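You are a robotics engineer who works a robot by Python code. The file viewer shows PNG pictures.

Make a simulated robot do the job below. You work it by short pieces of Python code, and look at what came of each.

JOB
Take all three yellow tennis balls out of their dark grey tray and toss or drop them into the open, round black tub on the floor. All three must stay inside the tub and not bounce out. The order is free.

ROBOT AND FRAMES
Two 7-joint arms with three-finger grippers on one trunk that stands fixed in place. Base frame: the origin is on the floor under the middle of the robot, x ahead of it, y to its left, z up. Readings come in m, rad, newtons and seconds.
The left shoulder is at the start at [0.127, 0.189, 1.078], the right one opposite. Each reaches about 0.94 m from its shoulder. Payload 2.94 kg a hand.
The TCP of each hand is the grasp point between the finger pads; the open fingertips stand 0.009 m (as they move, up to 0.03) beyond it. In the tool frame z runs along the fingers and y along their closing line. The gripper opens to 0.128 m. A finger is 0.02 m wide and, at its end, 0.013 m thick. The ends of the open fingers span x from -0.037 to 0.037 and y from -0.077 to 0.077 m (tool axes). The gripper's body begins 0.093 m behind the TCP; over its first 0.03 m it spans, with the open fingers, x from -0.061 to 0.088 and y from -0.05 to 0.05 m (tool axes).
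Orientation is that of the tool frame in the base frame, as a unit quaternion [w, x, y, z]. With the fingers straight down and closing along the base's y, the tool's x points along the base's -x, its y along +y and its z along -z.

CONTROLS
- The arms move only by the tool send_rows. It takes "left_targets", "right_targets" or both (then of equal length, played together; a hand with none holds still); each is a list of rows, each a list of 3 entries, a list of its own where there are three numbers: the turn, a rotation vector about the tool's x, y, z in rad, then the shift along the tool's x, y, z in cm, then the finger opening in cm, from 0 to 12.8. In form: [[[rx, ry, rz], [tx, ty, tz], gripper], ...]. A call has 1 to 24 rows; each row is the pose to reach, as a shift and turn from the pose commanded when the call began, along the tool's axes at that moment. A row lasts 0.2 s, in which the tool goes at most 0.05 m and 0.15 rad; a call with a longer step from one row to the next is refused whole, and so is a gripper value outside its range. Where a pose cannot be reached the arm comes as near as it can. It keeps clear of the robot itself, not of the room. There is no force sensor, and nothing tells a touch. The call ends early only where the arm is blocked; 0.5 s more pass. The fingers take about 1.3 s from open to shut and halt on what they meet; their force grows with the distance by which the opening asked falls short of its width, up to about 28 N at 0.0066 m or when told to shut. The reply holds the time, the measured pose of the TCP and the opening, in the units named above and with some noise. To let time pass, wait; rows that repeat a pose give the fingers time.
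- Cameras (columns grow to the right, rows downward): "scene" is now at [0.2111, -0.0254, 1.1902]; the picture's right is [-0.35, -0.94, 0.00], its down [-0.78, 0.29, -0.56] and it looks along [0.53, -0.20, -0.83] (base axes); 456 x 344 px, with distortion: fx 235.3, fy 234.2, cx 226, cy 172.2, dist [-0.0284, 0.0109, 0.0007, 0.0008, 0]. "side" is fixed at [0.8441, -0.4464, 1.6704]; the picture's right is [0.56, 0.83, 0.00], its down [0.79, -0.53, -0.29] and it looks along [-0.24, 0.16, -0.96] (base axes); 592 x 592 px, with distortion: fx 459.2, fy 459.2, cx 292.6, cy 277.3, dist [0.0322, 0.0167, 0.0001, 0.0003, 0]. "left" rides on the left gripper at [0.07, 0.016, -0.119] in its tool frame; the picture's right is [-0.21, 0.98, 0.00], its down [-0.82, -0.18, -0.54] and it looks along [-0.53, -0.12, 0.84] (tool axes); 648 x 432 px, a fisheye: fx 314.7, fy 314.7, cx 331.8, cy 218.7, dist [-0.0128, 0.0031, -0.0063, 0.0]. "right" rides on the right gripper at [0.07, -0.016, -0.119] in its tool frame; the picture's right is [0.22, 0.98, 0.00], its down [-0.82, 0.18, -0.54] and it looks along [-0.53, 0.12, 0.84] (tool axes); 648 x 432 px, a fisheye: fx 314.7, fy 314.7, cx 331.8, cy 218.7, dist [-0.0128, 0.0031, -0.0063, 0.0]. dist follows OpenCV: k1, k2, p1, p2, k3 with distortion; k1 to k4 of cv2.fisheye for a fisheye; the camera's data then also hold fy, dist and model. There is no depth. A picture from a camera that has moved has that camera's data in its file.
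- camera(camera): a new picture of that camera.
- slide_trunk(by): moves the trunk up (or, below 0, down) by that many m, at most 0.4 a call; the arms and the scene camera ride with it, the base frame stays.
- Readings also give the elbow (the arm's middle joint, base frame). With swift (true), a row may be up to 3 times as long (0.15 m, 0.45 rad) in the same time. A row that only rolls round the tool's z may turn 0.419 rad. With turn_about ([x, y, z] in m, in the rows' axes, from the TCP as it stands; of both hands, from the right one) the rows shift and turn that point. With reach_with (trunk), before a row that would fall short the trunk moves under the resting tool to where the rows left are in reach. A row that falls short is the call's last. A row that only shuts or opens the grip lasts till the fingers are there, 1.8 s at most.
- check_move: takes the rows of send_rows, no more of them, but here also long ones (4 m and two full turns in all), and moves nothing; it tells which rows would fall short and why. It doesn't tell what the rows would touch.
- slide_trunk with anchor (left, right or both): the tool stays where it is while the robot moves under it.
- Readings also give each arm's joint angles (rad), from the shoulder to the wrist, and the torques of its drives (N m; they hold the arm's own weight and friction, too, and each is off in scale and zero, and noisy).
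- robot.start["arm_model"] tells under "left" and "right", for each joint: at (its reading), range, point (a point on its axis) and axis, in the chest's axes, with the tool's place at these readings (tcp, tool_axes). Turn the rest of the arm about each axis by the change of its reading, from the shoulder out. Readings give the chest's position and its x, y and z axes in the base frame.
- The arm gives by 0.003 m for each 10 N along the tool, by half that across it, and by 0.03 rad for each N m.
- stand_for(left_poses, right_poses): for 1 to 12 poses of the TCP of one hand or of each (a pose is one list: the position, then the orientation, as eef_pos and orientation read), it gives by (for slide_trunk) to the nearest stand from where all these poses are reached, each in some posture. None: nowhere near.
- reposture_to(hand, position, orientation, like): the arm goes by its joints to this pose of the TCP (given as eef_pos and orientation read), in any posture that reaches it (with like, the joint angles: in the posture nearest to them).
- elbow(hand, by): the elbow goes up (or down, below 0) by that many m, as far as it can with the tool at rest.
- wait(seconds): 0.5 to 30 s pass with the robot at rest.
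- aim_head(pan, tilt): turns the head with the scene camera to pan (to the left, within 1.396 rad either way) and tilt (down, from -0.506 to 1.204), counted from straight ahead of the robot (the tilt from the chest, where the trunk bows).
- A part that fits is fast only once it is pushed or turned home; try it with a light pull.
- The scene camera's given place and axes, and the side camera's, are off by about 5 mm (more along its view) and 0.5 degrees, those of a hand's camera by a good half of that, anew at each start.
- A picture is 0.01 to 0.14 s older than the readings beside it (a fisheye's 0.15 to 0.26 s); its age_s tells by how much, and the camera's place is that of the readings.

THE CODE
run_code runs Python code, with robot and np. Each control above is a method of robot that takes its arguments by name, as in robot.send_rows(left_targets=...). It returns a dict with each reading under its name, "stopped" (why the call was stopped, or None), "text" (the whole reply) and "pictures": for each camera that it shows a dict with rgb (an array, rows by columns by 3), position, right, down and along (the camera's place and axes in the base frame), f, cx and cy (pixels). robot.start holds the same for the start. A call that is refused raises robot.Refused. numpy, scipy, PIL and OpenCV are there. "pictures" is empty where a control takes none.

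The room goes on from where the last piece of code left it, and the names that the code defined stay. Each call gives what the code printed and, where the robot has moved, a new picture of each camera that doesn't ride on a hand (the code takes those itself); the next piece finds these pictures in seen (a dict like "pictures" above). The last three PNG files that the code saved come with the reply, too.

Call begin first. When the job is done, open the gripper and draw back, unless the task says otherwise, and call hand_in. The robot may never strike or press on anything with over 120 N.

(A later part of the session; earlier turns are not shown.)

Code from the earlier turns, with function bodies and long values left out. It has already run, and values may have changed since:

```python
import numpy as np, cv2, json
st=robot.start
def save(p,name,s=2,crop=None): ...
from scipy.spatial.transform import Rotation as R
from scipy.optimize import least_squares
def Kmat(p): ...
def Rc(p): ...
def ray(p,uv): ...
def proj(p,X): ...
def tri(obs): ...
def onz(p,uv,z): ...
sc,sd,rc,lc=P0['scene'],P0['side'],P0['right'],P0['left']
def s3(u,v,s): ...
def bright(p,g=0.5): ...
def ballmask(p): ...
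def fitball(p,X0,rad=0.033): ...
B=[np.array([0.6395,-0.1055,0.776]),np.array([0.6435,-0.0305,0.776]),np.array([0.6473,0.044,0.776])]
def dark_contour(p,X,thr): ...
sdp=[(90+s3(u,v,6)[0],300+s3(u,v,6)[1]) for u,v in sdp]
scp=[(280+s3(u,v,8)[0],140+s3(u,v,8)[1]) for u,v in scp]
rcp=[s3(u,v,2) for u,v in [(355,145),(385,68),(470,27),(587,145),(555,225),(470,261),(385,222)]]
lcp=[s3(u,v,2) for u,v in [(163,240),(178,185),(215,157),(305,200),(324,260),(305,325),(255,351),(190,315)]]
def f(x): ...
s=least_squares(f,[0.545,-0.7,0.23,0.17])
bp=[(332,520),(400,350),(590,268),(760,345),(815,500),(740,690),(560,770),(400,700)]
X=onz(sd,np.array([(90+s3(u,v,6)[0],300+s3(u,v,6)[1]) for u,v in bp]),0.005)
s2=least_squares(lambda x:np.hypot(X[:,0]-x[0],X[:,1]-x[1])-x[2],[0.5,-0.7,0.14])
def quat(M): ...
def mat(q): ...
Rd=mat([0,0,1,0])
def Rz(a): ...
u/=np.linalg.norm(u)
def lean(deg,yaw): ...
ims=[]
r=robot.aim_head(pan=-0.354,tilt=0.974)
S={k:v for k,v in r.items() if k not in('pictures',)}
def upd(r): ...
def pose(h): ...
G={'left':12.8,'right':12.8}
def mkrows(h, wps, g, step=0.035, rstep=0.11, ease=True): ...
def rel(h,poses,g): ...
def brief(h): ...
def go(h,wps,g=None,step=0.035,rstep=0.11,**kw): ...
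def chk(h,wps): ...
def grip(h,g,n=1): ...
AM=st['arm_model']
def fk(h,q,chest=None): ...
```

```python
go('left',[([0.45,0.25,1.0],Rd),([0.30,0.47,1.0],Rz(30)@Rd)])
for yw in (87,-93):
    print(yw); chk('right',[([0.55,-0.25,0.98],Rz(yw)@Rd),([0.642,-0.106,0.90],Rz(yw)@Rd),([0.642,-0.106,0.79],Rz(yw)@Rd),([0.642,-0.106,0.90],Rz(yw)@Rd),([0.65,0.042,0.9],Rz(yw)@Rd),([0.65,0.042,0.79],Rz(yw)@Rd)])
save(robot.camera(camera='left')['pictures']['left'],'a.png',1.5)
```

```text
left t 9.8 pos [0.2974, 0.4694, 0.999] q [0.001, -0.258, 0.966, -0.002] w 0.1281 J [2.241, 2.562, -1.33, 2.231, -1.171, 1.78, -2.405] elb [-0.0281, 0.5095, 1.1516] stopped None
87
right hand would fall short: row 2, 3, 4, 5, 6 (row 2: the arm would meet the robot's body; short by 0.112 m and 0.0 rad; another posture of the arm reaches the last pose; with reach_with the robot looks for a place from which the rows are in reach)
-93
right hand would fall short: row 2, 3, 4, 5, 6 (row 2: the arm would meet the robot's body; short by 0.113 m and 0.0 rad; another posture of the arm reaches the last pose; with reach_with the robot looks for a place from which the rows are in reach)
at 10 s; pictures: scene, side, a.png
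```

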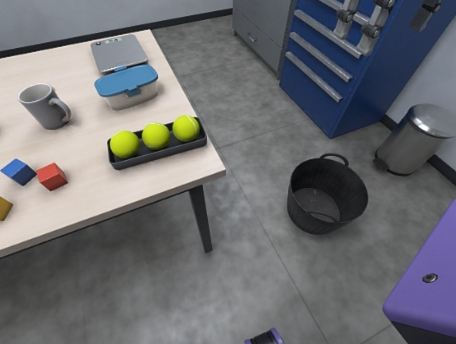

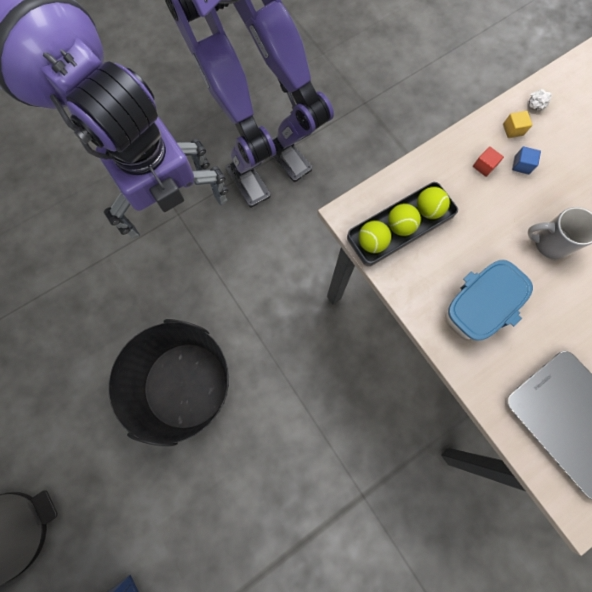

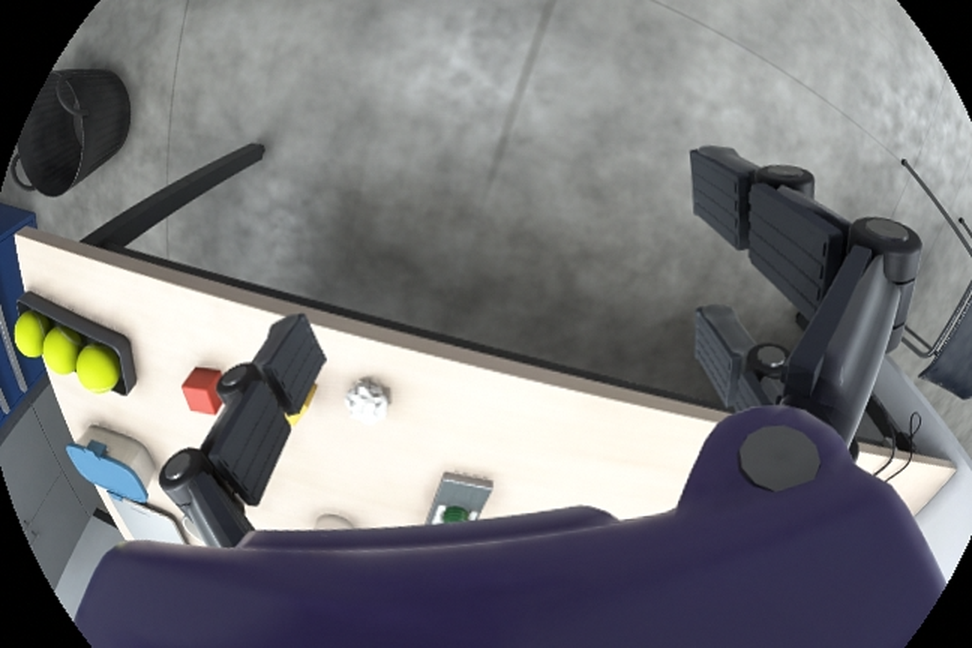

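```python
rng=np.array(AM['right']['range'])
def ik(h,p,M,q0,chest=None,elz=None,w=0.01):
    q0=np.clip(q0,rng[:,0]+1e-3,rng[:,1]-1e-3)
    def f(q):
        t,N,pts=fk(h,q,chest)
        o=np.r_[t-p,0.3*R.from_matrix(M.T@N).as_rotvec(),w*0.1*(q-q0)]
        if elz is not None: o=np.r_[o,0.1*(pts[3][2]-elz)]
        return o
    s=least_squares(f,q0,bounds=(rng[:,0],rng[:,1]))
    t,N,pts=fk(h,s.x,chest)
    return s.x,np.linalg.norm(s.fun[:6]),pts
q0=np.array(S['right_joint angles'])
for yw in (87,-93):
  for elz in (1.25,1.15,1.05,0.95):
    for seed in (q0,np.array([2.142,0.906,0.997,1.698,1.447,-1.89,1.838]),np.array([1.5,0.9,0.5,1.0,1.0,-1.2,0])):
        q,e,pts=ik('right',np.array([0.645,-0.03,0.80]),Rz(yw)@Rd,seed,elz=elz)
        print(yw,elz,q.round(2),round(e,4),pts[3].round(2))
```

```text
87 1.25 [-0.99  2.57  1.56  1.77  1.66 -1.14 -0.46] 0.101 [ 0.38 -0.4   1.13]
87 1.25 [ 2.67  0.7  -2.39  1.54  2.3  -0.85 -0.66] 0.0001 [ 0.45 -0.22  1.24]
87 1.25 [ 2.67  0.7  -2.4   1.54  2.31 -0.84 -0.66] 0.0 [ 0.45 -0.21  1.25]
87 1.15 [-1.    2.57  1.57  1.77  1.65 -1.14 -0.46] 0.1009 [ 0.38 -0.4   1.13]
87 1.15 [ 2.31  0.9  -1.78  1.55  1.8  -1.22 -0.43] 0.0 [ 0.47 -0.3   1.15]
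87 1.15 [ 2.31  0.9  -1.79  1.55  1.8  -1.22 -0.43] 0.0 [ 0.47 -0.3   1.15]
87 1.05 [-1.    2.57  1.58  1.77  1.64 -1.14 -0.46] 0.1009 [ 0.38 -0.4   1.13]
87 1.05 [ 1.96  0.88 -1.25  1.55  1.5  -1.55 -0.41] 0.0 [ 0.47 -0.32  1.05]
87 1.05 [ 1.96  0.88 -1.25  1.55  1.5  -1.55 -0.41] 0.0 [ 0.47 -0.32  1.05]
87 0.95 [-1.01  2.57  1.59  1.77  1.64 -1.15 -0.46] 0.101 [ 0.38 -0.4   1.12]
87 0.95 [ 1.68  0.71 -0.77  1.54  1.18 -1.87 -0.49] 0.0 [ 0.45 -0.29  0.95]
87 0.95 [ 1.68  0.71 -0.77  1.54  1.18 -1.87 -0.49] 0.0 [ 0.45 -0.29  0.95]
-93 1.25 [-0.99  2.57  1.56  1.77  1.66 -1.14  2.68] 0.101 [ 0.38 -0.4   1.13]
-93 1.25 [ 2.67  0.7  -2.4   1.54  2.32 -0.84  2.48] 0.0 [ 0.45 -0.21  1.25]
-93 1.25 [ 2.68  0.69 -2.41  1.54  2.33 -0.84  2.47] 0.0 [ 0.45 -0.21  1.25]
-93 1.15 [-1.    2.57  1.57  1.77  1.65 -1.14  2.68] 0.101 [ 0.38 -0.4   1.13]
-93 1.15 [ 2.31  0.89 -1.79  1.55  1.8  -1.22  2.71] 0.0 [ 0.47 -0.3   1.15]
-93 1.15 [ 2.31  0.89 -1.79  1.55  1.8  -1.21  2.71] 0.0 [ 0.47 -0.3   1.15]
-93 1.05 [-1.    2.57  1.58  1.77  1.64 -1.14  2.68] 0.101 [ 0.38 -0.4   1.13]
-93 1.05 [ 1.96  0.88 -1.25  1.55  1.5  -1.55  2.73] 0.0 [ 0.47 -0.32  1.05]
-93 1.05 [ 1.96  0.88 -1.25  1.55  1.5  -1.55  2.73] 0.0 [ 0.47 -0.32  1.05]
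-93 0.95 [-1.01  2.57  1.59  1.77  1.64 -1.15  2.68] 0.101 [ 0.38 -0.4   1.12]
-93 0.95 [ 1.68  0.71 -0.77  1.54  1.18 -1.87  2.66] 0.0 [ 0.45 -0.29  0.95]
-93 0.95 [ 1.68  0.71 -0.77  1.54  1.18 -1.87  2.65] 0.0 [ 0.45 -0.29  0.95]
at 10 s; pictures: none, as the robot has not moved
```

```python
Rg=Rz(87)@Rd
ph=np.array([0.56,-0.36,1.0])
q,e,pts=ik('right',ph,Rg,np.array([2.1,0.9,-1.5,1.55,1.65,-1.4,-0.42]),elz=1.13); print(q,e,pts[3])
r=upd(robot.reposture_to(hand='right',position=ph.tolist(),orientation=quat(Rg),like=q.tolist())); print(r['text'])
chk('right',[([0.642,-0.106,0.92],Rg),([0.642,-0.106,0.79],Rg),([0.642,-0.106,0.90],Rg),([0.65,0.042,0.9],Rg),([0.65,0.042,0.79],Rg)])
def cam(c): return robot.camera(camera=c)['pictures'][c]
pr1=cam('right'); save(pr1,'a.png',1.5)
```

```text
[ 1.7149  1.6602 -0.6931  1.7549  1.7771 -1.8759 -0.9137] 1.0501336394289909e-05 [ 0.2806 -0.5159  1.131 ]
Traceback (most recent call last):
  File "code9", line 5, in <module>
    r=upd(robot.reposture_to(hand='right',position=ph.tolist(),orientation=quat(Rg),like=q.tolist())); print(r['text'])
          ~~~~~~~~~~~~~~~~~~^^^^^^^^^^^^^^^^^^^^^^^^^^^^^^^^^^^^^^^^^^^^^^^^^^^^^^^^^^^^^^^^^^^^^^^^
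Refused: it found no way there; nothing moved
at 10 s; pictures: scene, side
```

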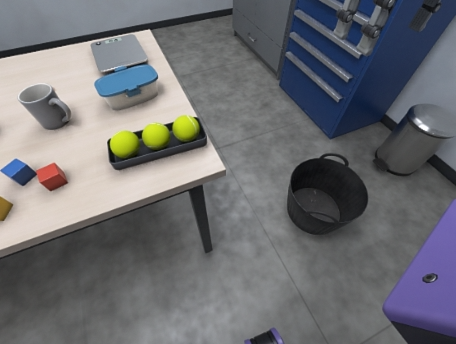

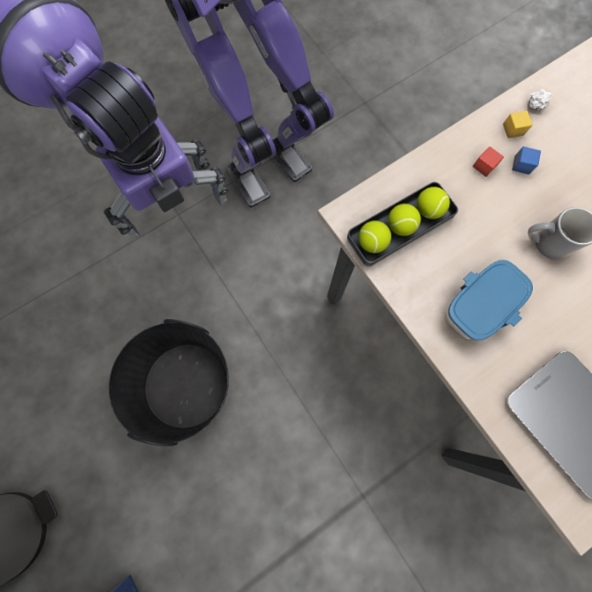

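```python
def cam(c): return robot.camera(camera=c)['pictures'][c]
ph=np.array([0.63,-0.15,0.98])
q,e,pts=ik('right',ph,Rg,np.array([2.1,0.9,-1.5,1.55,1.65,-1.4,-0.42]),elz=1.17); print(q,e,pts[3])
try:
    r=upd(robot.reposture_to(hand='right',position=ph.tolist(),orientation=quat(Rg),like=q.tolist())); print(r['text'])
except robot.Refused as ex:
    print(ex)
    r=upd(robot.elbow(hand='right',by=-0.08)); print(r['text'])
chk('right',[([0.642,-0.106,0.92],Rg),([0.642,-0.106,0.79],Rg),([0.642,-0.106,0.90],Rg),([0.65,0.042,0.9],Rg),([0.65,0.042,0.79],Rg)])
pr1=cam('right'); save(pr1,'a.png',1.5)
```

```text
[ 2.2804  1.2316 -1.3323  1.6449  1.8141 -1.6917 -0.5758] 1.7444113754489663e-06 [ 0.41   -0.4013  1.17  ]
it found no way there; nothing moved
t: 10.2
left_eef_pos: [0.2976, 0.469, 0.9991]
left_orientation: [0.001, -0.258, 0.966, 0.0]
left_gripper_width: 0.1281
left_joint angles: [2.239, 2.56, -1.328, 2.232, -1.173, 1.782, -2.402]
left_joint torques: [-0.14, -2.41, 10.78, -3.46, 0.0, 0.09, -0.07]
left_elbow: [-0.0262, 0.51, 1.1539]
right_eef_pos: [0.4825, -0.4276, 1.0183]
right_orientation: [0.0, -0.001, 1.0, -0.001]
right_gripper_width: 0.128
right_joint angles: [1.007, 2.251, -0.354, 1.827, 2.162, -1.487, 0.272]
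right_joint torques: [12.16, 15.77, 7.4, -5.9, -0.02, 0.06, 0.02]
right_elbow: [0.1513, -0.4967, 1.2686]
right hand out of reach, approached as far as the arm can: row 1
trunk travel left (down, up): [-0.275, 0.272]
chest position: [0.0775, 0.0001, 1.0757]
chest axes: [[0.8117, 0.0, -0.5841], [0.0, 1.0, 0.0], [0.5841, 0.0, 0.8117]]
head pan, tilt: [-0.414, 0.963]
right hand would fall short: row 1, 2, 3, 4, 5 (row 1: the arm would meet the robot's body; short by 0.113 m and 0.471 rad; another posture of the arm reaches the last pose; with reach_with the robot looks for a place from which the rows are in reach)
at 10 s; pictures: scene, side, a.png
```

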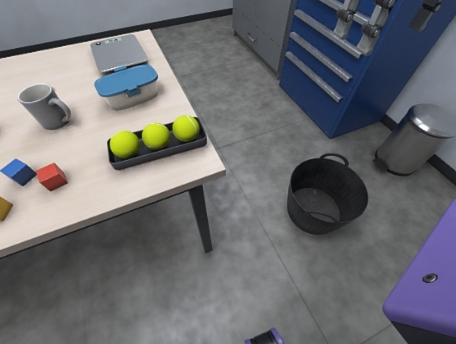

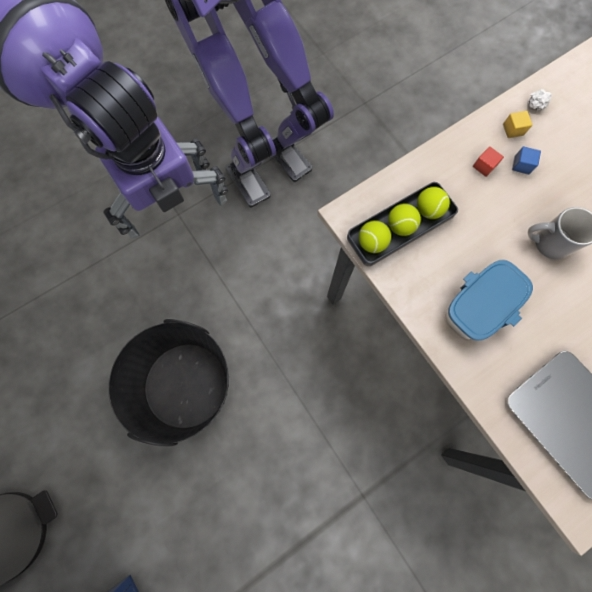

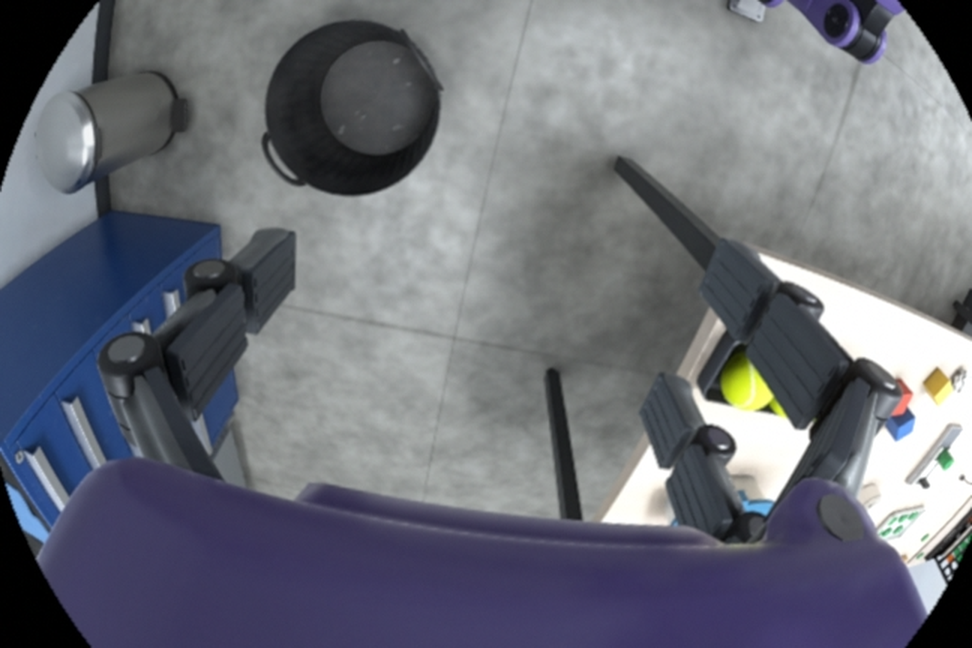

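```python
tail=[([0.60,-0.30,0.92],Rg),([0.642,-0.106,0.92],Rg),([0.642,-0.106,0.79],Rg),([0.642,-0.106,0.90],Rg),([0.65,0.042,0.9],Rg),([0.65,0.042,0.79],Rg)]
for pre in ([([0.55,-0.45,0.8],Rg)],[([0.5,-0.5,0.65],lean(20,87)),([0.55,-0.4,0.9],Rg)],[([0.7,-0.45,0.9],Rg)],[([0.55,-0.6,0.6],lean(40,87)),([0.55,-0.4,0.9],Rg)]):
    chk('right',pre+tail)
```

```text
right hand would fall short: row 2, 3, 4, 5, 6, 7 (row 2: the arm would meet the robot's body; short by 0.136 m and 0.0 rad; another posture of the arm reaches the last pose; with reach_with the robot looks for a place from which the rows are in reach)
right hand would fall short: row 2, 3, 4, 5, 6, 7, 8 (row 2: the arm would meet the robot's body; short by 0.01 m and 0.017 rad; another posture of the arm reaches the last pose; with reach_with the robot looks for a place from which the rows are in reach)
right hand would fall short: row 1, 2, 3, 4, 5, 6, 7 (row 1: the arm would meet the robot's body; short by 0.079 m and 0.489 rad; another posture of the arm reaches the last pose; with reach_with the robot looks for a place from which the rows are in reach)
right hand would fall short: row 2, 3, 4, 5, 6, 7, 8 (row 2: the arm would meet the robot's body; short by 0.011 m and 0.017 rad; another posture of the arm reaches the last pose; with reach_with the robot looks for a place from which the rows are in reach)
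at 10 s; pictures: scene, side
```

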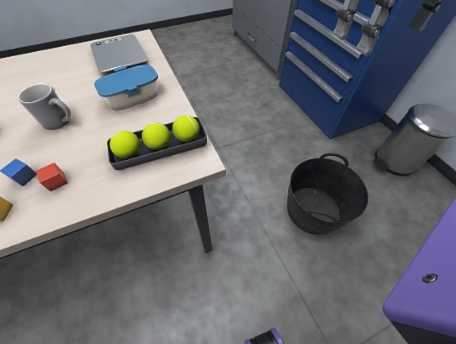

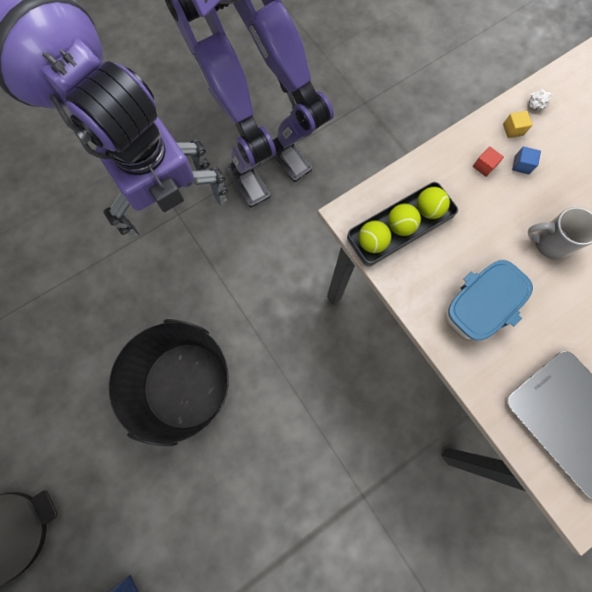

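```python
r=upd(robot.aim_head(pan=0.0,tilt=0.95)); print(r['head pan, tilt'])
for pre in ([],[([0.5,-0.5,0.65],lean(20,87)),([0.55,-0.4,0.9],Rg)]):
    chk('right',pre+tail)
for tgt in ([0.52,-0.4277,1.018],[0.56,-0.4277,1.018],[0.48,-0.38,1.018],[0.48,-0.43,0.9],[0.48,-0.55,0.9],[0.4,-0.4,0.7]):
    print(tgt,end=' ');chk('right',[(tgt,Rd)])
```

```text
[0.0, 0.949]
every row is in reach
every row is in reach
[0.52, -0.4277, 1.018] every row is in reach
[0.56, -0.4277, 1.018] every row is in reach
[0.48, -0.38, 1.018] every row is in reach
[0.48, -0.43, 0.9] every row is in reach
[0.48, -0.55, 0.9] every row is in reach
[0.4, -0.4, 0.7] every row is in reach
at 11 s; pictures: scene, side
```

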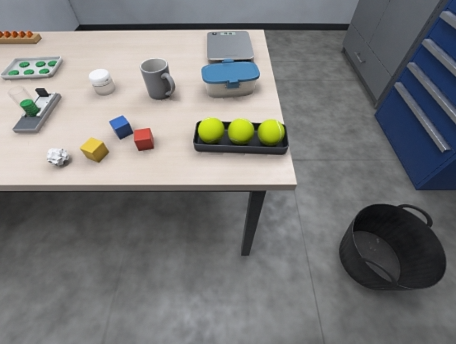

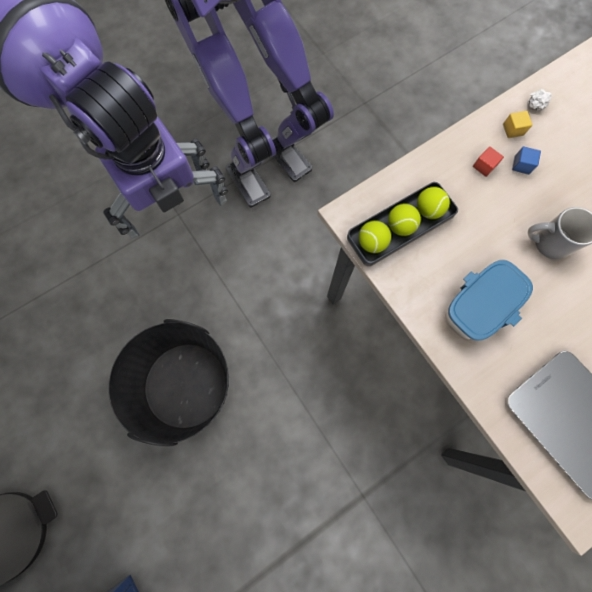

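```python
sc2=seen['scene']
go('right',[([0.60,-0.30,0.95],Rg)])
pa=cam('right')
go('right',[([0.642,-0.106,0.92],Rg)],g=9.5)
upd(robot.wait(seconds=0.5))
pb=cam('right'); save(pa,'a.png',1.5); save(pb,'b.png',2)
```

```text
right t 14.7 pos [0.6005, -0.3012, 0.9497] q [0.004, -0.689, 0.725, 0.0] w 0.128 J [-0.115, 2.417, 0.63, 1.604, 2.197, -1.283, -1.051] elb [0.2952, -0.4269, 1.2647] stopped None
!! 0.06496753035170726 t: 16.4
left_eef_pos: [0.2982, 0.4693, 0.9978]
left_orientation: [0.001, -0.258, 0.966, 0.0]
left_gripper_width: 0.1281
left_joint angles: [2.241, 2.562, -1.314, 2.229, -1.166, 1.791, -2.402]
left_joint torques: [-0.18, -2.42, 9.81, -4.34, 0.0, 0.21, 0.01]
left_elbow: [-0.0244, 0.5092, 1.1508]
right_eef_pos: [0.6298, -0.1695, 0.9263]
right_orientation: [-0.002, -0.689, 0.725, 0.001]
right_gripper_width: 0.0947
right_joint angles: [-0.803, 2.559, 1.595, 1.511, 1.836, -1.55, -0.696]
right_joint torques: [31.11, -2.5, 8.32, -3.1, 0.11, 0.02, -0.05]
right_elbow: [0.3786, -0.3938, 1.1643]
right hand out of reach, approached as far as the arm can: row 5 (row 5: joint 2 at its end (1 is at the shoulder); short by 0.031 m and 0.0 rad)
right joints allow a turn about the tool's z of: [3.665, -2.269]
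trunk travel left (down, up): [-0.275, 0.272]
chest position: [0.0787, -0.0008, 1.0713]
chest axes: [[0.8092, 0.0001, -0.5875], [0.0, 1.0, 0.0002], [0.5875, -0.0001, 0.8092]]
head pan, tilt: [0.0, 0.949]
at 17 s; pictures: scene, side, a.png, b.png
```

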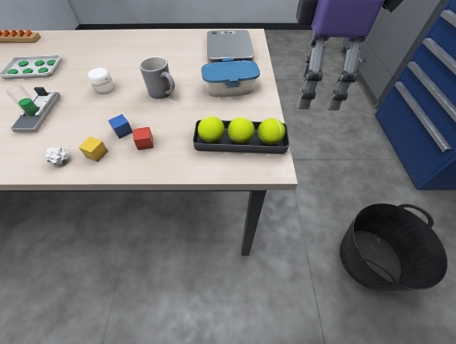

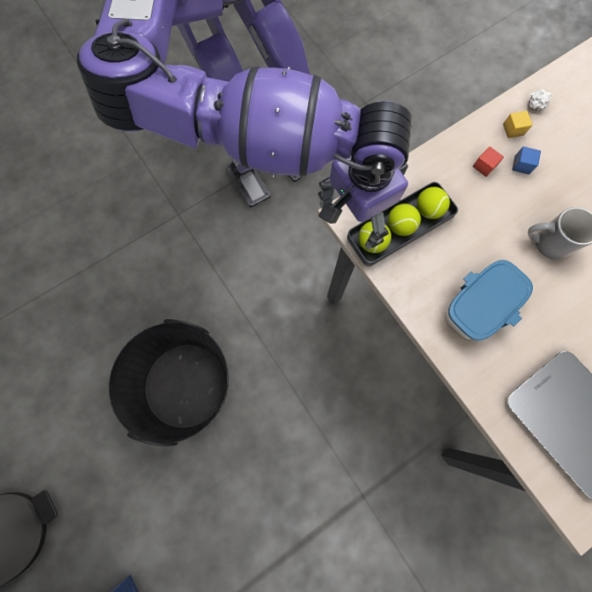

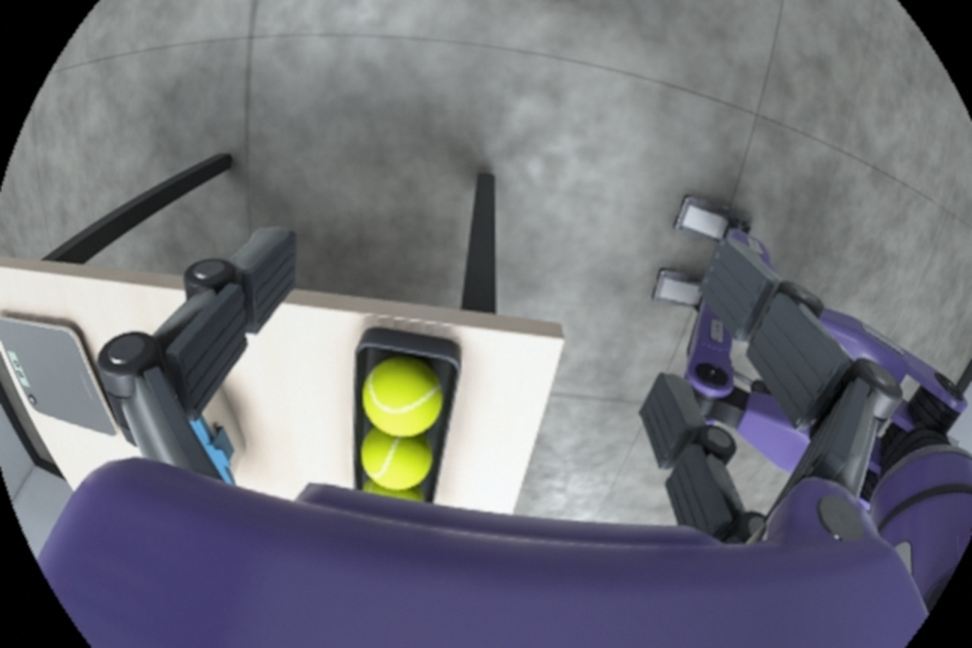

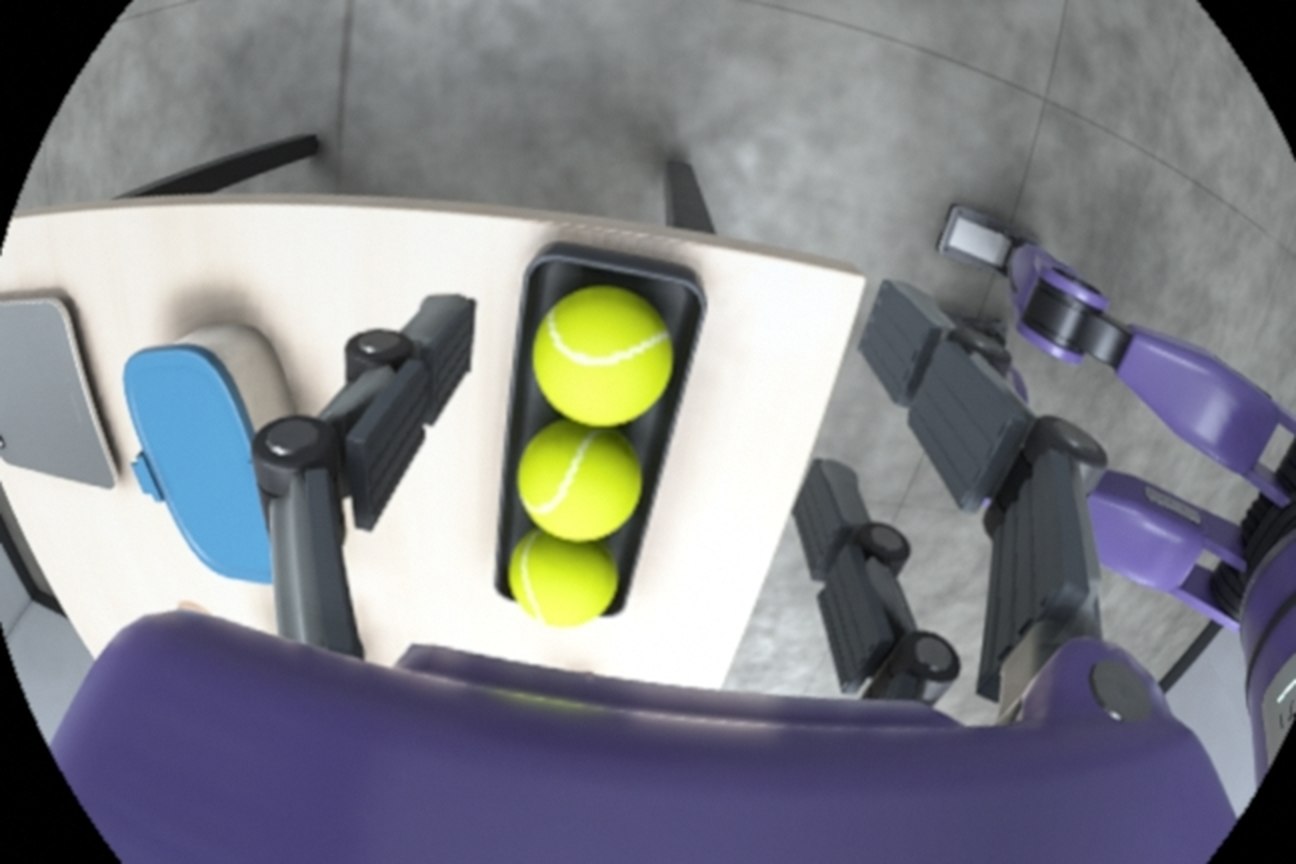

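```python
go('right',[([0.58,-0.38,1.0],Rg)])
ph=np.array([0.60,-0.33,1.0])
q,e,pts=ik('right',ph,Rg,np.array([2.1,0.9,-1.5,1.55,1.65,-1.4,-0.42]),elz=1.17); print(q,e,pts[3])
try:
    r=upd(robot.reposture_to(hand='right',position=ph.tolist(),orientation=quat(Rg),like=q.tolist())); print(r['text'])
except robot.Refused as ex:
    print(ex)
chk('right',[([0.642,-0.106,0.92],Rg),([0.642,-0.106,0.79],Rg),([0.642,-0.106,0.90],Rg),([0.65,0.042,0.9],Rg),([0.65,0.042,0.79],Rg)]);
```

```text
right t 18.8 pos [0.5768, -0.3803, 1.0005] q [0.001, -0.686, 0.728, 0.001] w 0.0947 J [-0.709, 2.14, 1.573, 1.52, 1.859, -1.719, -1.066] elb [0.2676, -0.4966, 1.1789] stopped None
[ 2.2464  1.599  -1.3217  1.6619  1.8327 -1.7504 -0.9188] 3.350504096403852e-06 [ 0.3113 -0.4908  1.1701]
t: 25.2
left_eef_pos: [0.2979, 0.4695, 0.9981]
left_orientation: [0.0, -0.258, 0.966, 0.001]
left_gripper_width: 0.1281
left_joint angles: [2.248, 2.56, -1.311, 2.225, -1.162, 1.801, -2.4]
left_joint torques: [0.6, -1.18, 9.78, -3.87, 0.02, -0.02, -0.12]
left_elbow: [-0.023, 0.5118, 1.1489]
right_eef_pos: [0.5989, -0.3313, 0.9987]
right_orientation: [0.003, -0.688, 0.726, 0.0]
right_gripper_width: 0.0947
right_joint angles: [2.185, 1.599, -1.232, 1.662, 1.82, -1.777, -0.915]
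right_joint torques: [24.88, 4.13, 8.75, -3.02, 0.0, -0.1, 0.07]
right_elbow: [0.3114, -0.4915, 1.1593]
trunk travel left (down, up): [-0.271, 0.276]
chest position: [0.0786, -0.0003, 1.0683]
chest axes: [[0.8083, 0.0001, -0.5887], [0.0, 1.0, 0.0002], [0.5887, -0.0001, 0.8083]]
head pan, tilt: [0.0, 0.949]
every row is in reach
at 25 s; pictures: scene, side
```

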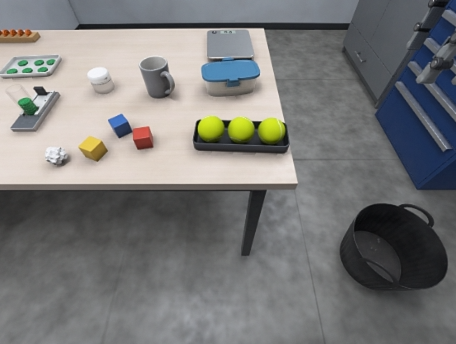

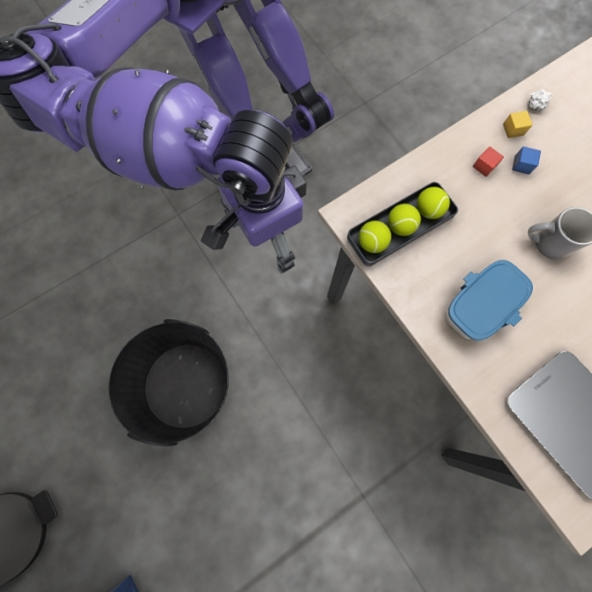

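```python
go('right',[([0.642,-0.106,0.88],Rg)],g=9.5)
upd(robot.wait(seconds=0.5))
pc=cam('right'); sc_open=cam('scene'); pose_open=pose('right')
grip('right',6.1)
pd_=cam('right'); sc_61=cam('scene'); pose_61=pose('right')
save(pd_,'a.png',2)
save(np.hstack([sc_open['rgb'][30:170,220:340],sc_61['rgb'][30:170,220:340]]),'b.png',6)
for i in range(3):
    obs=[];aa=[]
    for p in (pb,pc,sc2,lc,sd):
        uv,a,n=fitball(p,B[i]); obs.append((p,uv)); aa.append(a)
    X,e=tri(obs); print(i,X,e,[round(float(np.sin(a)*np.linalg.norm(X-p['position'])),4) for a,(p,_) in zip(aa,obs)], 'right only',tri(obs[:2]))
    for (p,uv),a in zip(obs[:2],aa): print('   size-based',p['position']+ray(p,uv)*0.0333/np.sin(a))
```

```text
right t 28.1 pos [0.6387, -0.1063, 0.8806] q [-0.002, -0.688, 0.725, 0.002] w 0.0947 J [2.117, 1.107, -1.309, 1.648, 1.679, -1.588, -0.494] elb [0.4423, -0.3778, 1.1123] stopped None
right t 30.4 pos [0.6413, -0.1056, 0.8812] q [-0.002, -0.687, 0.726, 0.001] w 0.0608 J [2.117, 1.105, -1.309, 1.644, 1.679, -1.588, -0.494] elb [0.4391, -0.3761, 1.1109] stopped None
0 [ 0.6451 -0.1085  0.7763] [0.0038, 0.0027, 0.0064, 0.002, 0.0067] [0.0342, 0.0339, 0.033, 0.0337, 0.0348] right only (array([ 0.6484, -0.1099,  0.779 ]), [0.0005, 0.0005])
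   size-based [ 0.6488 -0.1121  0.7832]
   size-based [ 0.6478 -0.11    0.7797]
1 [ 0.6491 -0.0334  0.7755] [0.0041, 0.0027, 0.0059, 0.0021, 0.0069] [0.0346, 0.0343, 0.0327, 0.0337, 0.0345] right only (array([ 0.6524, -0.0384,  0.7822]), [0.0006, 0.0006])
   size-based [ 0.6528 -0.0411  0.7855]
   size-based [ 0.6518 -0.0377  0.7816]
2 [0.6535 0.0414 0.7736] [0.0041, 0.0027, 0.0042, 0.0022, 0.0078] [0.034, 0.034, 0.033, 0.034, 0.0345] right only (array([0.6567, 0.038 , 0.7756]), [0.0007, 0.0007])
   size-based [0.657  0.0342 0.7787]
   size-based [0.6561 0.0365 0.7778]
at 30 s; pictures: scene, side, a.png, b.png
```

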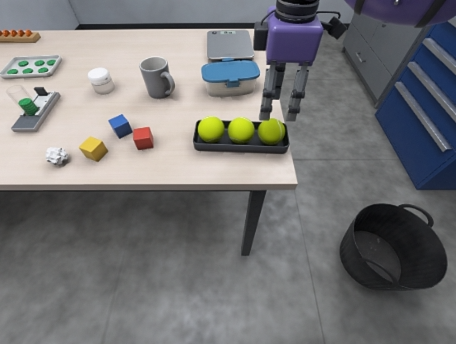

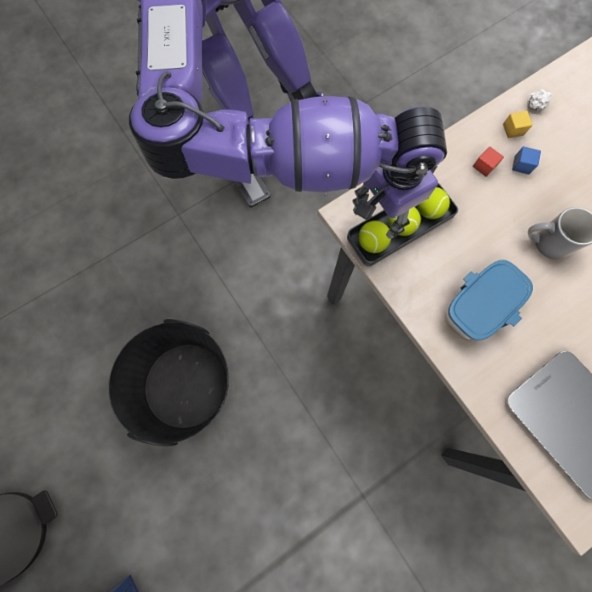

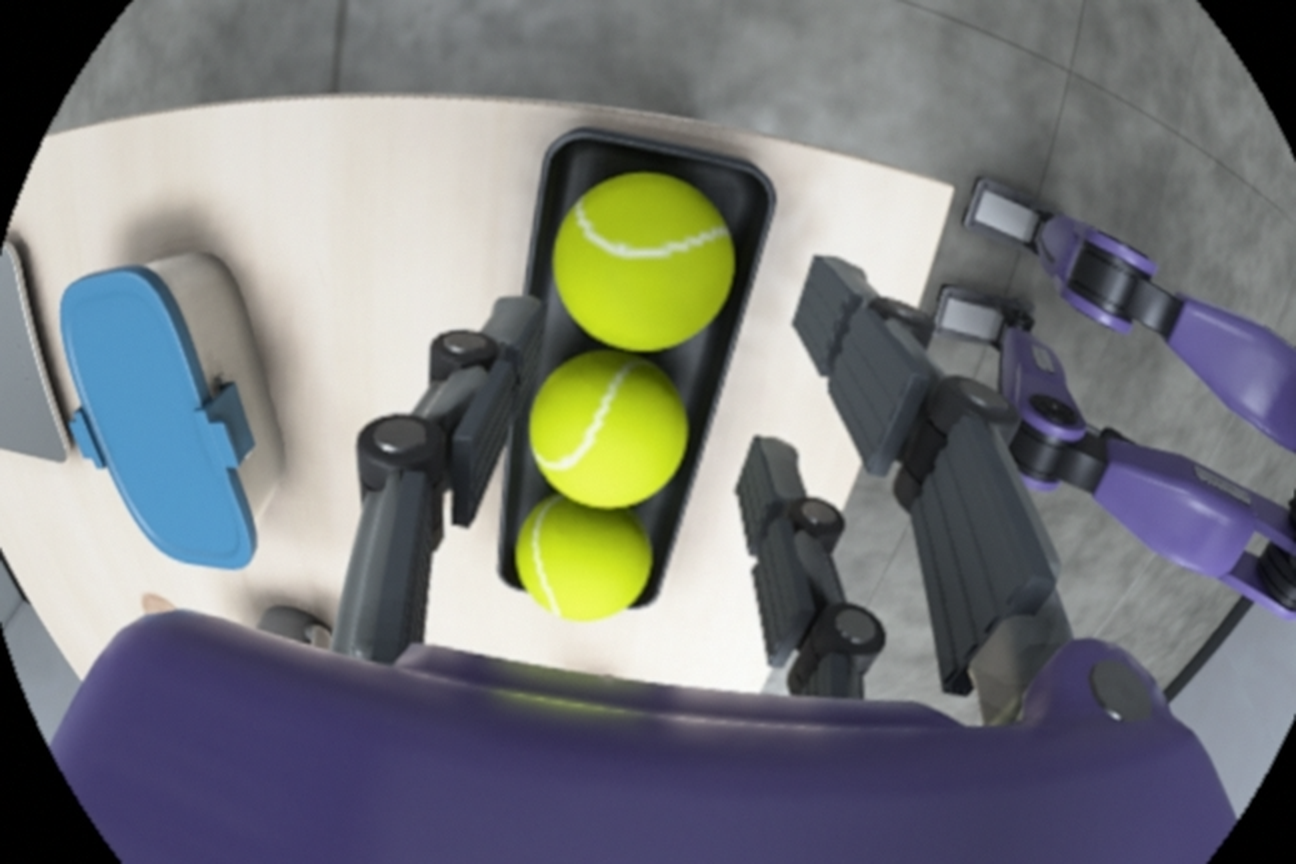

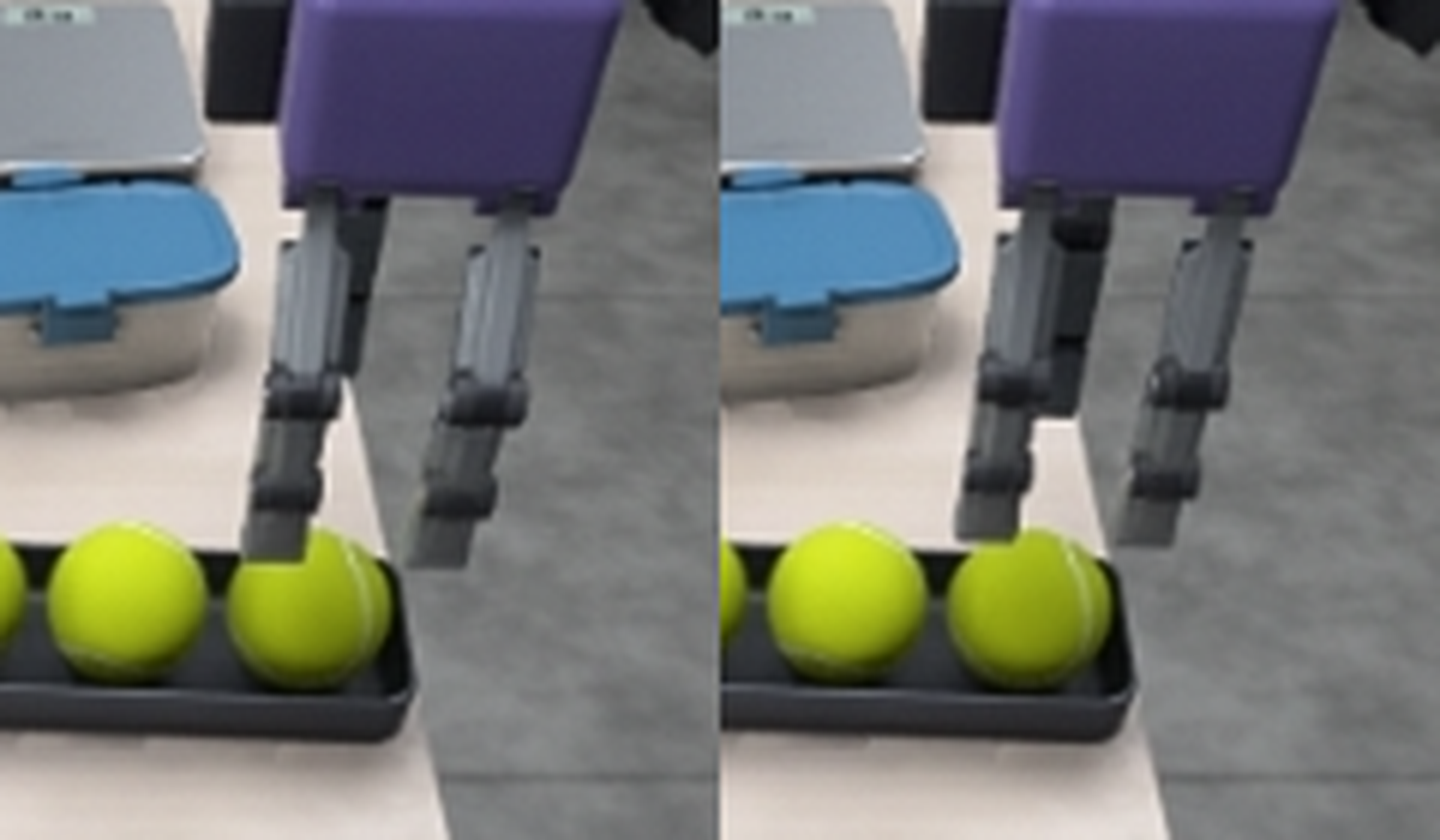

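```python
p,M=pose_61
def tool_ray(pic,pos,uv):
    p,M=pos; return M.T@(pic['position']-p), M.T@ray(pic,uv)
for uv,x,y in [((541,299),0.01,-0.0305),((815,257),0.037,0.0305),((793,320),0.017,0.0305),((754,437),-0.017,0.0305),((737,487),-0.037,0.0305),((827,375),0.017,0.0305)]:
    o,d=tool_ray(pd_,pose_61,s3(*uv,2))
    print(uv,'by y',o+d*(y-o[1])/d[1],'by x',o+d*(x-o[0])/d[0])
# table height by the corner
print('corner',tri([(pd_,s3(953,187,2)),(pb,s3(865,276,2)),(pa,s3(563,337,1.5)),(lc,s3(367,177,2))]))
save(bright(pd_,0.6),'a.png',5,(235,50,405,320))
save(bright(pa,0.6),'b.png',8,(220,205,325,340))
save(bright(sc2,0.6),'c.png',10,(185,110,300,165))
```

```text
(541, 299) by y [ 0.0216 -0.0305  0.0022] by x [ 0.01   -0.0342  0.0312]
(815, 257) by y [0.0364 0.0305 0.03  ] by x [0.037  0.0297 0.0275]
(793, 320) by y [0.0182 0.0305 0.0314] by x [0.017  0.0316 0.035 ]
(754, 437) by y [-0.0184  0.0305  0.0309] by x [-0.017   0.0298  0.0285]
(737, 487) by y [-0.0362  0.0305  0.0303] by x [-0.037   0.0308  0.0314]
(827, 375) by y [ 0.0205  0.0305 -0.0045] by x [0.017  0.0337 0.0037]
corner (array([ 0.5195, -0.1603,  0.7369]), [0.0003, 0.0005, 0.0011, 0.0012])
at 30 s; pictures: a.png, b.png, c.png
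```

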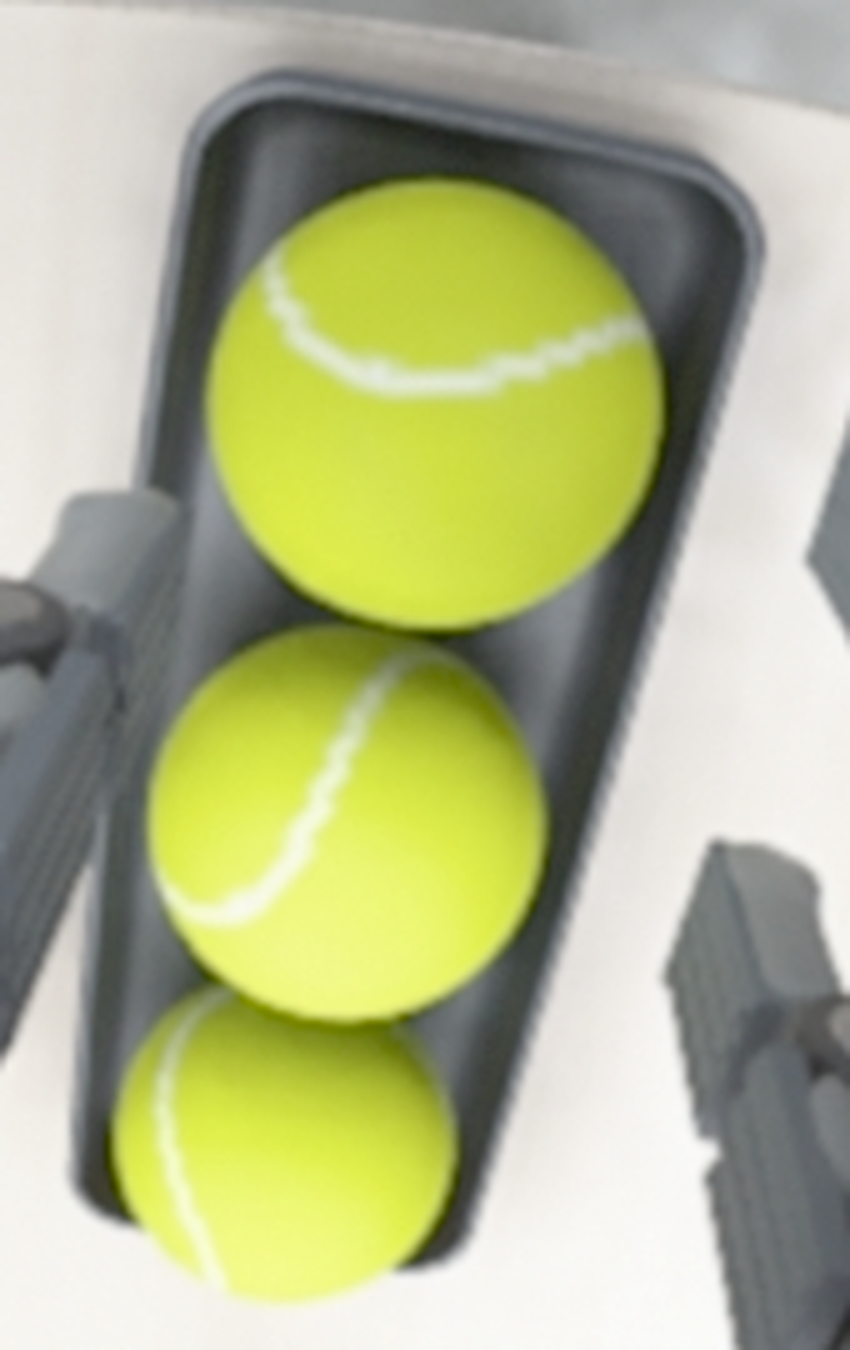

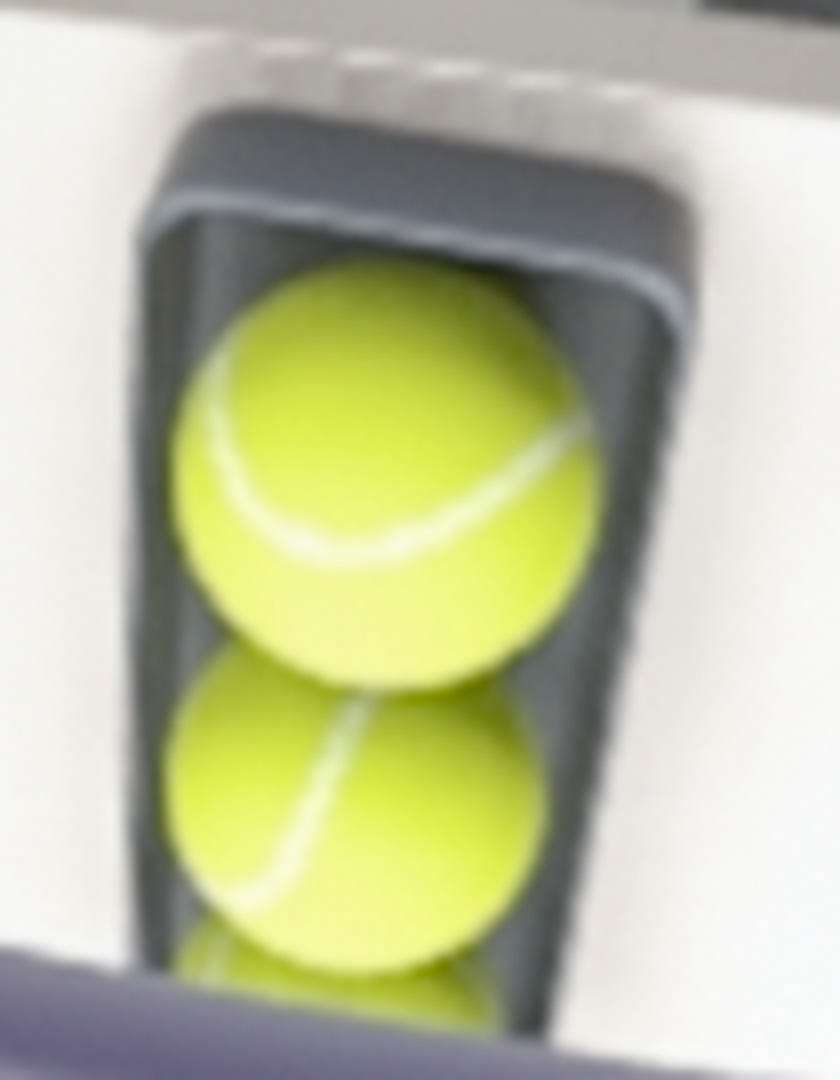

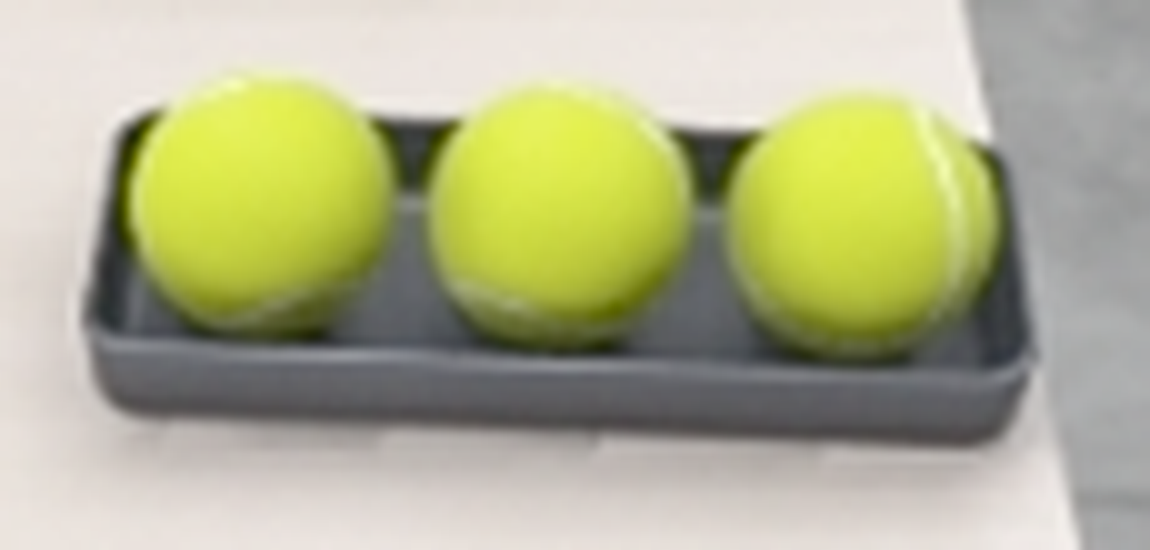

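```python
def cr(u,v,x0,y0,s): a=s3(u,v,s); return (x0+a[0],y0+a[1])
print('rim L',tri([(pd_,cr(226,103,235,50,5)),(pa,cr(170,203,220,205,8))]))
print('rim R',tri([(pd_,cr(735,193,235,50,5)),(pa,cr(668,294,220,205,8))]))
# rim end line (mid of the rim top) in both pictures vs. height
for z in (0.760,0.765,0.77,0.775):
    a=onz(pd_,np.array([cr(400,100,235,50,5),cr(600,143,235,50,5)]),z); b=onz(pa,np.array([cr(320,212,220,205,8),cr(540,257,220,205,8)]),z)
    l=onz(pd_,np.array([cr(170,300,235,50,5),cr(85,1050,235,50,5)]),z); rr=onz(pd_,np.array([cr(722,400,235,50,5),cr(487,1150,235,50,5)]),z)
    print(z,'end y',a[:,1],b[:,1],'far',l[:,:2].ravel(),'near',rr[:,:2].ravel())
    c=onz(lc,np.array([cr(250,238,195,100,5),cr(800,127,195,100,5)]),z); d=onz(sc2,np.array([cr(200,344,185,110,10),cr(900,372,185,110,10)]),z)
    print('      near by left cam',c[:,:2].ravel(),'scene',d[:,:2].ravel())
obs=[(p,fitball(p,np.array([0.648,-0.11,0.778]))[0]) for p in (pa,pb,pc,pd_)]
print(tri(obs))
print('bottom edge end',onz(pa,np.array([cr(330,115,220,205,8),cr(560,160,220,205,8)]),0.739))
```

```text
rim L (array([ 0.6845, -0.1495,  0.7738]), [0.0003, 0.0003])
rim R (array([ 0.6102, -0.1476,  0.7751]), [0.0014, 0.0014])
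0.76 end y [-0.1516 -0.1498] [-0.1415 -0.139 ] far [ 0.6919 -0.1157  0.7001  0.0378] near [ 0.6038 -0.1127  0.6148  0.0511]
      near by left cam [ 0.6107 -0.0982  0.6142  0.0339] scene [ 0.6129  0.0527  0.6035 -0.1195]
0.765 end y [-0.1521 -0.1504] [-0.1453 -0.1428] far [ 0.6911 -0.117   0.6991  0.0334] near [ 0.6048 -0.114   0.6156  0.0464]
      near by left cam [ 0.6093 -0.0963  0.6128  0.0339] scene [ 0.6083  0.0521  0.599  -0.1182]
0.77 end y [-0.1526 -0.1509] [-0.149  -0.1466] far [ 0.6903 -0.1182  0.6981  0.0289] near [ 0.6058 -0.1153  0.6164  0.0416]
      near by left cam [ 0.6079 -0.0945  0.6113  0.0338] scene [ 0.6037  0.0515  0.5945 -0.1168]
0.775 end y [-0.1531 -0.1515] [-0.1527 -0.1503] far [ 0.6895 -0.1195  0.6972  0.0245] near [ 0.6069 -0.1167  0.6172  0.0369]
      near by left cam [ 0.6065 -0.0926  0.6099  0.0337] scene [ 0.5991  0.0509  0.5901 -0.1154]
(array([ 0.6484, -0.1127,  0.7872]), [0.0007, 0.0013, 0.0006, 0.0008])
bottom edge end [[ 0.6663 -0.1452  0.739 ]
 [ 0.6287 -0.1429  0.739 ]]
at 30 s; pictures: none, as the robot has not moved
```

```python
upd(robot.wait(seconds=1.0)); pe=cam('right')
def Rx(a): return R.from_euler('x',a,degrees=True).as_matrix()
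def Ry(a): return R.from_euler('y',a,degrees=True).as_matrix()
Rv=Rx(45)@Rg; print(Rv)
w=[([0.645,-0.26,0.90],Rg),([0.64,-0.245,0.77],Rv)]
r=chk('right',w)
if 'every' in r['text']:
    go('right',w[:1],g=10); upd(robot.wait(seconds=1.5)); pf=cam('right')
    go('right',w[1:]); upd(robot.wait(seconds=1.5)); pg=cam('right'); save(pg,'a.png',2); print(pg['position'])
```

```text
[[-0.0523 -0.9986  0.    ]
 [-0.7061  0.037   0.7071]
 [-0.7061  0.037  -0.7071]]
every row is in reach
right t 32.8 pos [0.6484, -0.2606, 0.9013] q [-0.002, -0.688, 0.726, 0.0] w 0.0999 J [2.063, 1.386, -1.297, 1.611, 1.714, -1.593, -0.81] elb [0.3737, -0.4542, 1.129] stopped None
right t 36.3 pos [0.6364, -0.2448, 0.7716] q [0.266, -0.637, 0.668, 0.279] w 0.0999 J [1.524, 1.445, -1.134, 1.417, 2.416, -1.117, -1.497] elb [0.3264, -0.4967, 1.0363] stopped None
[ 0.6486 -0.3789  0.8045]
at 38 s; pictures: scene, side, a.png
```

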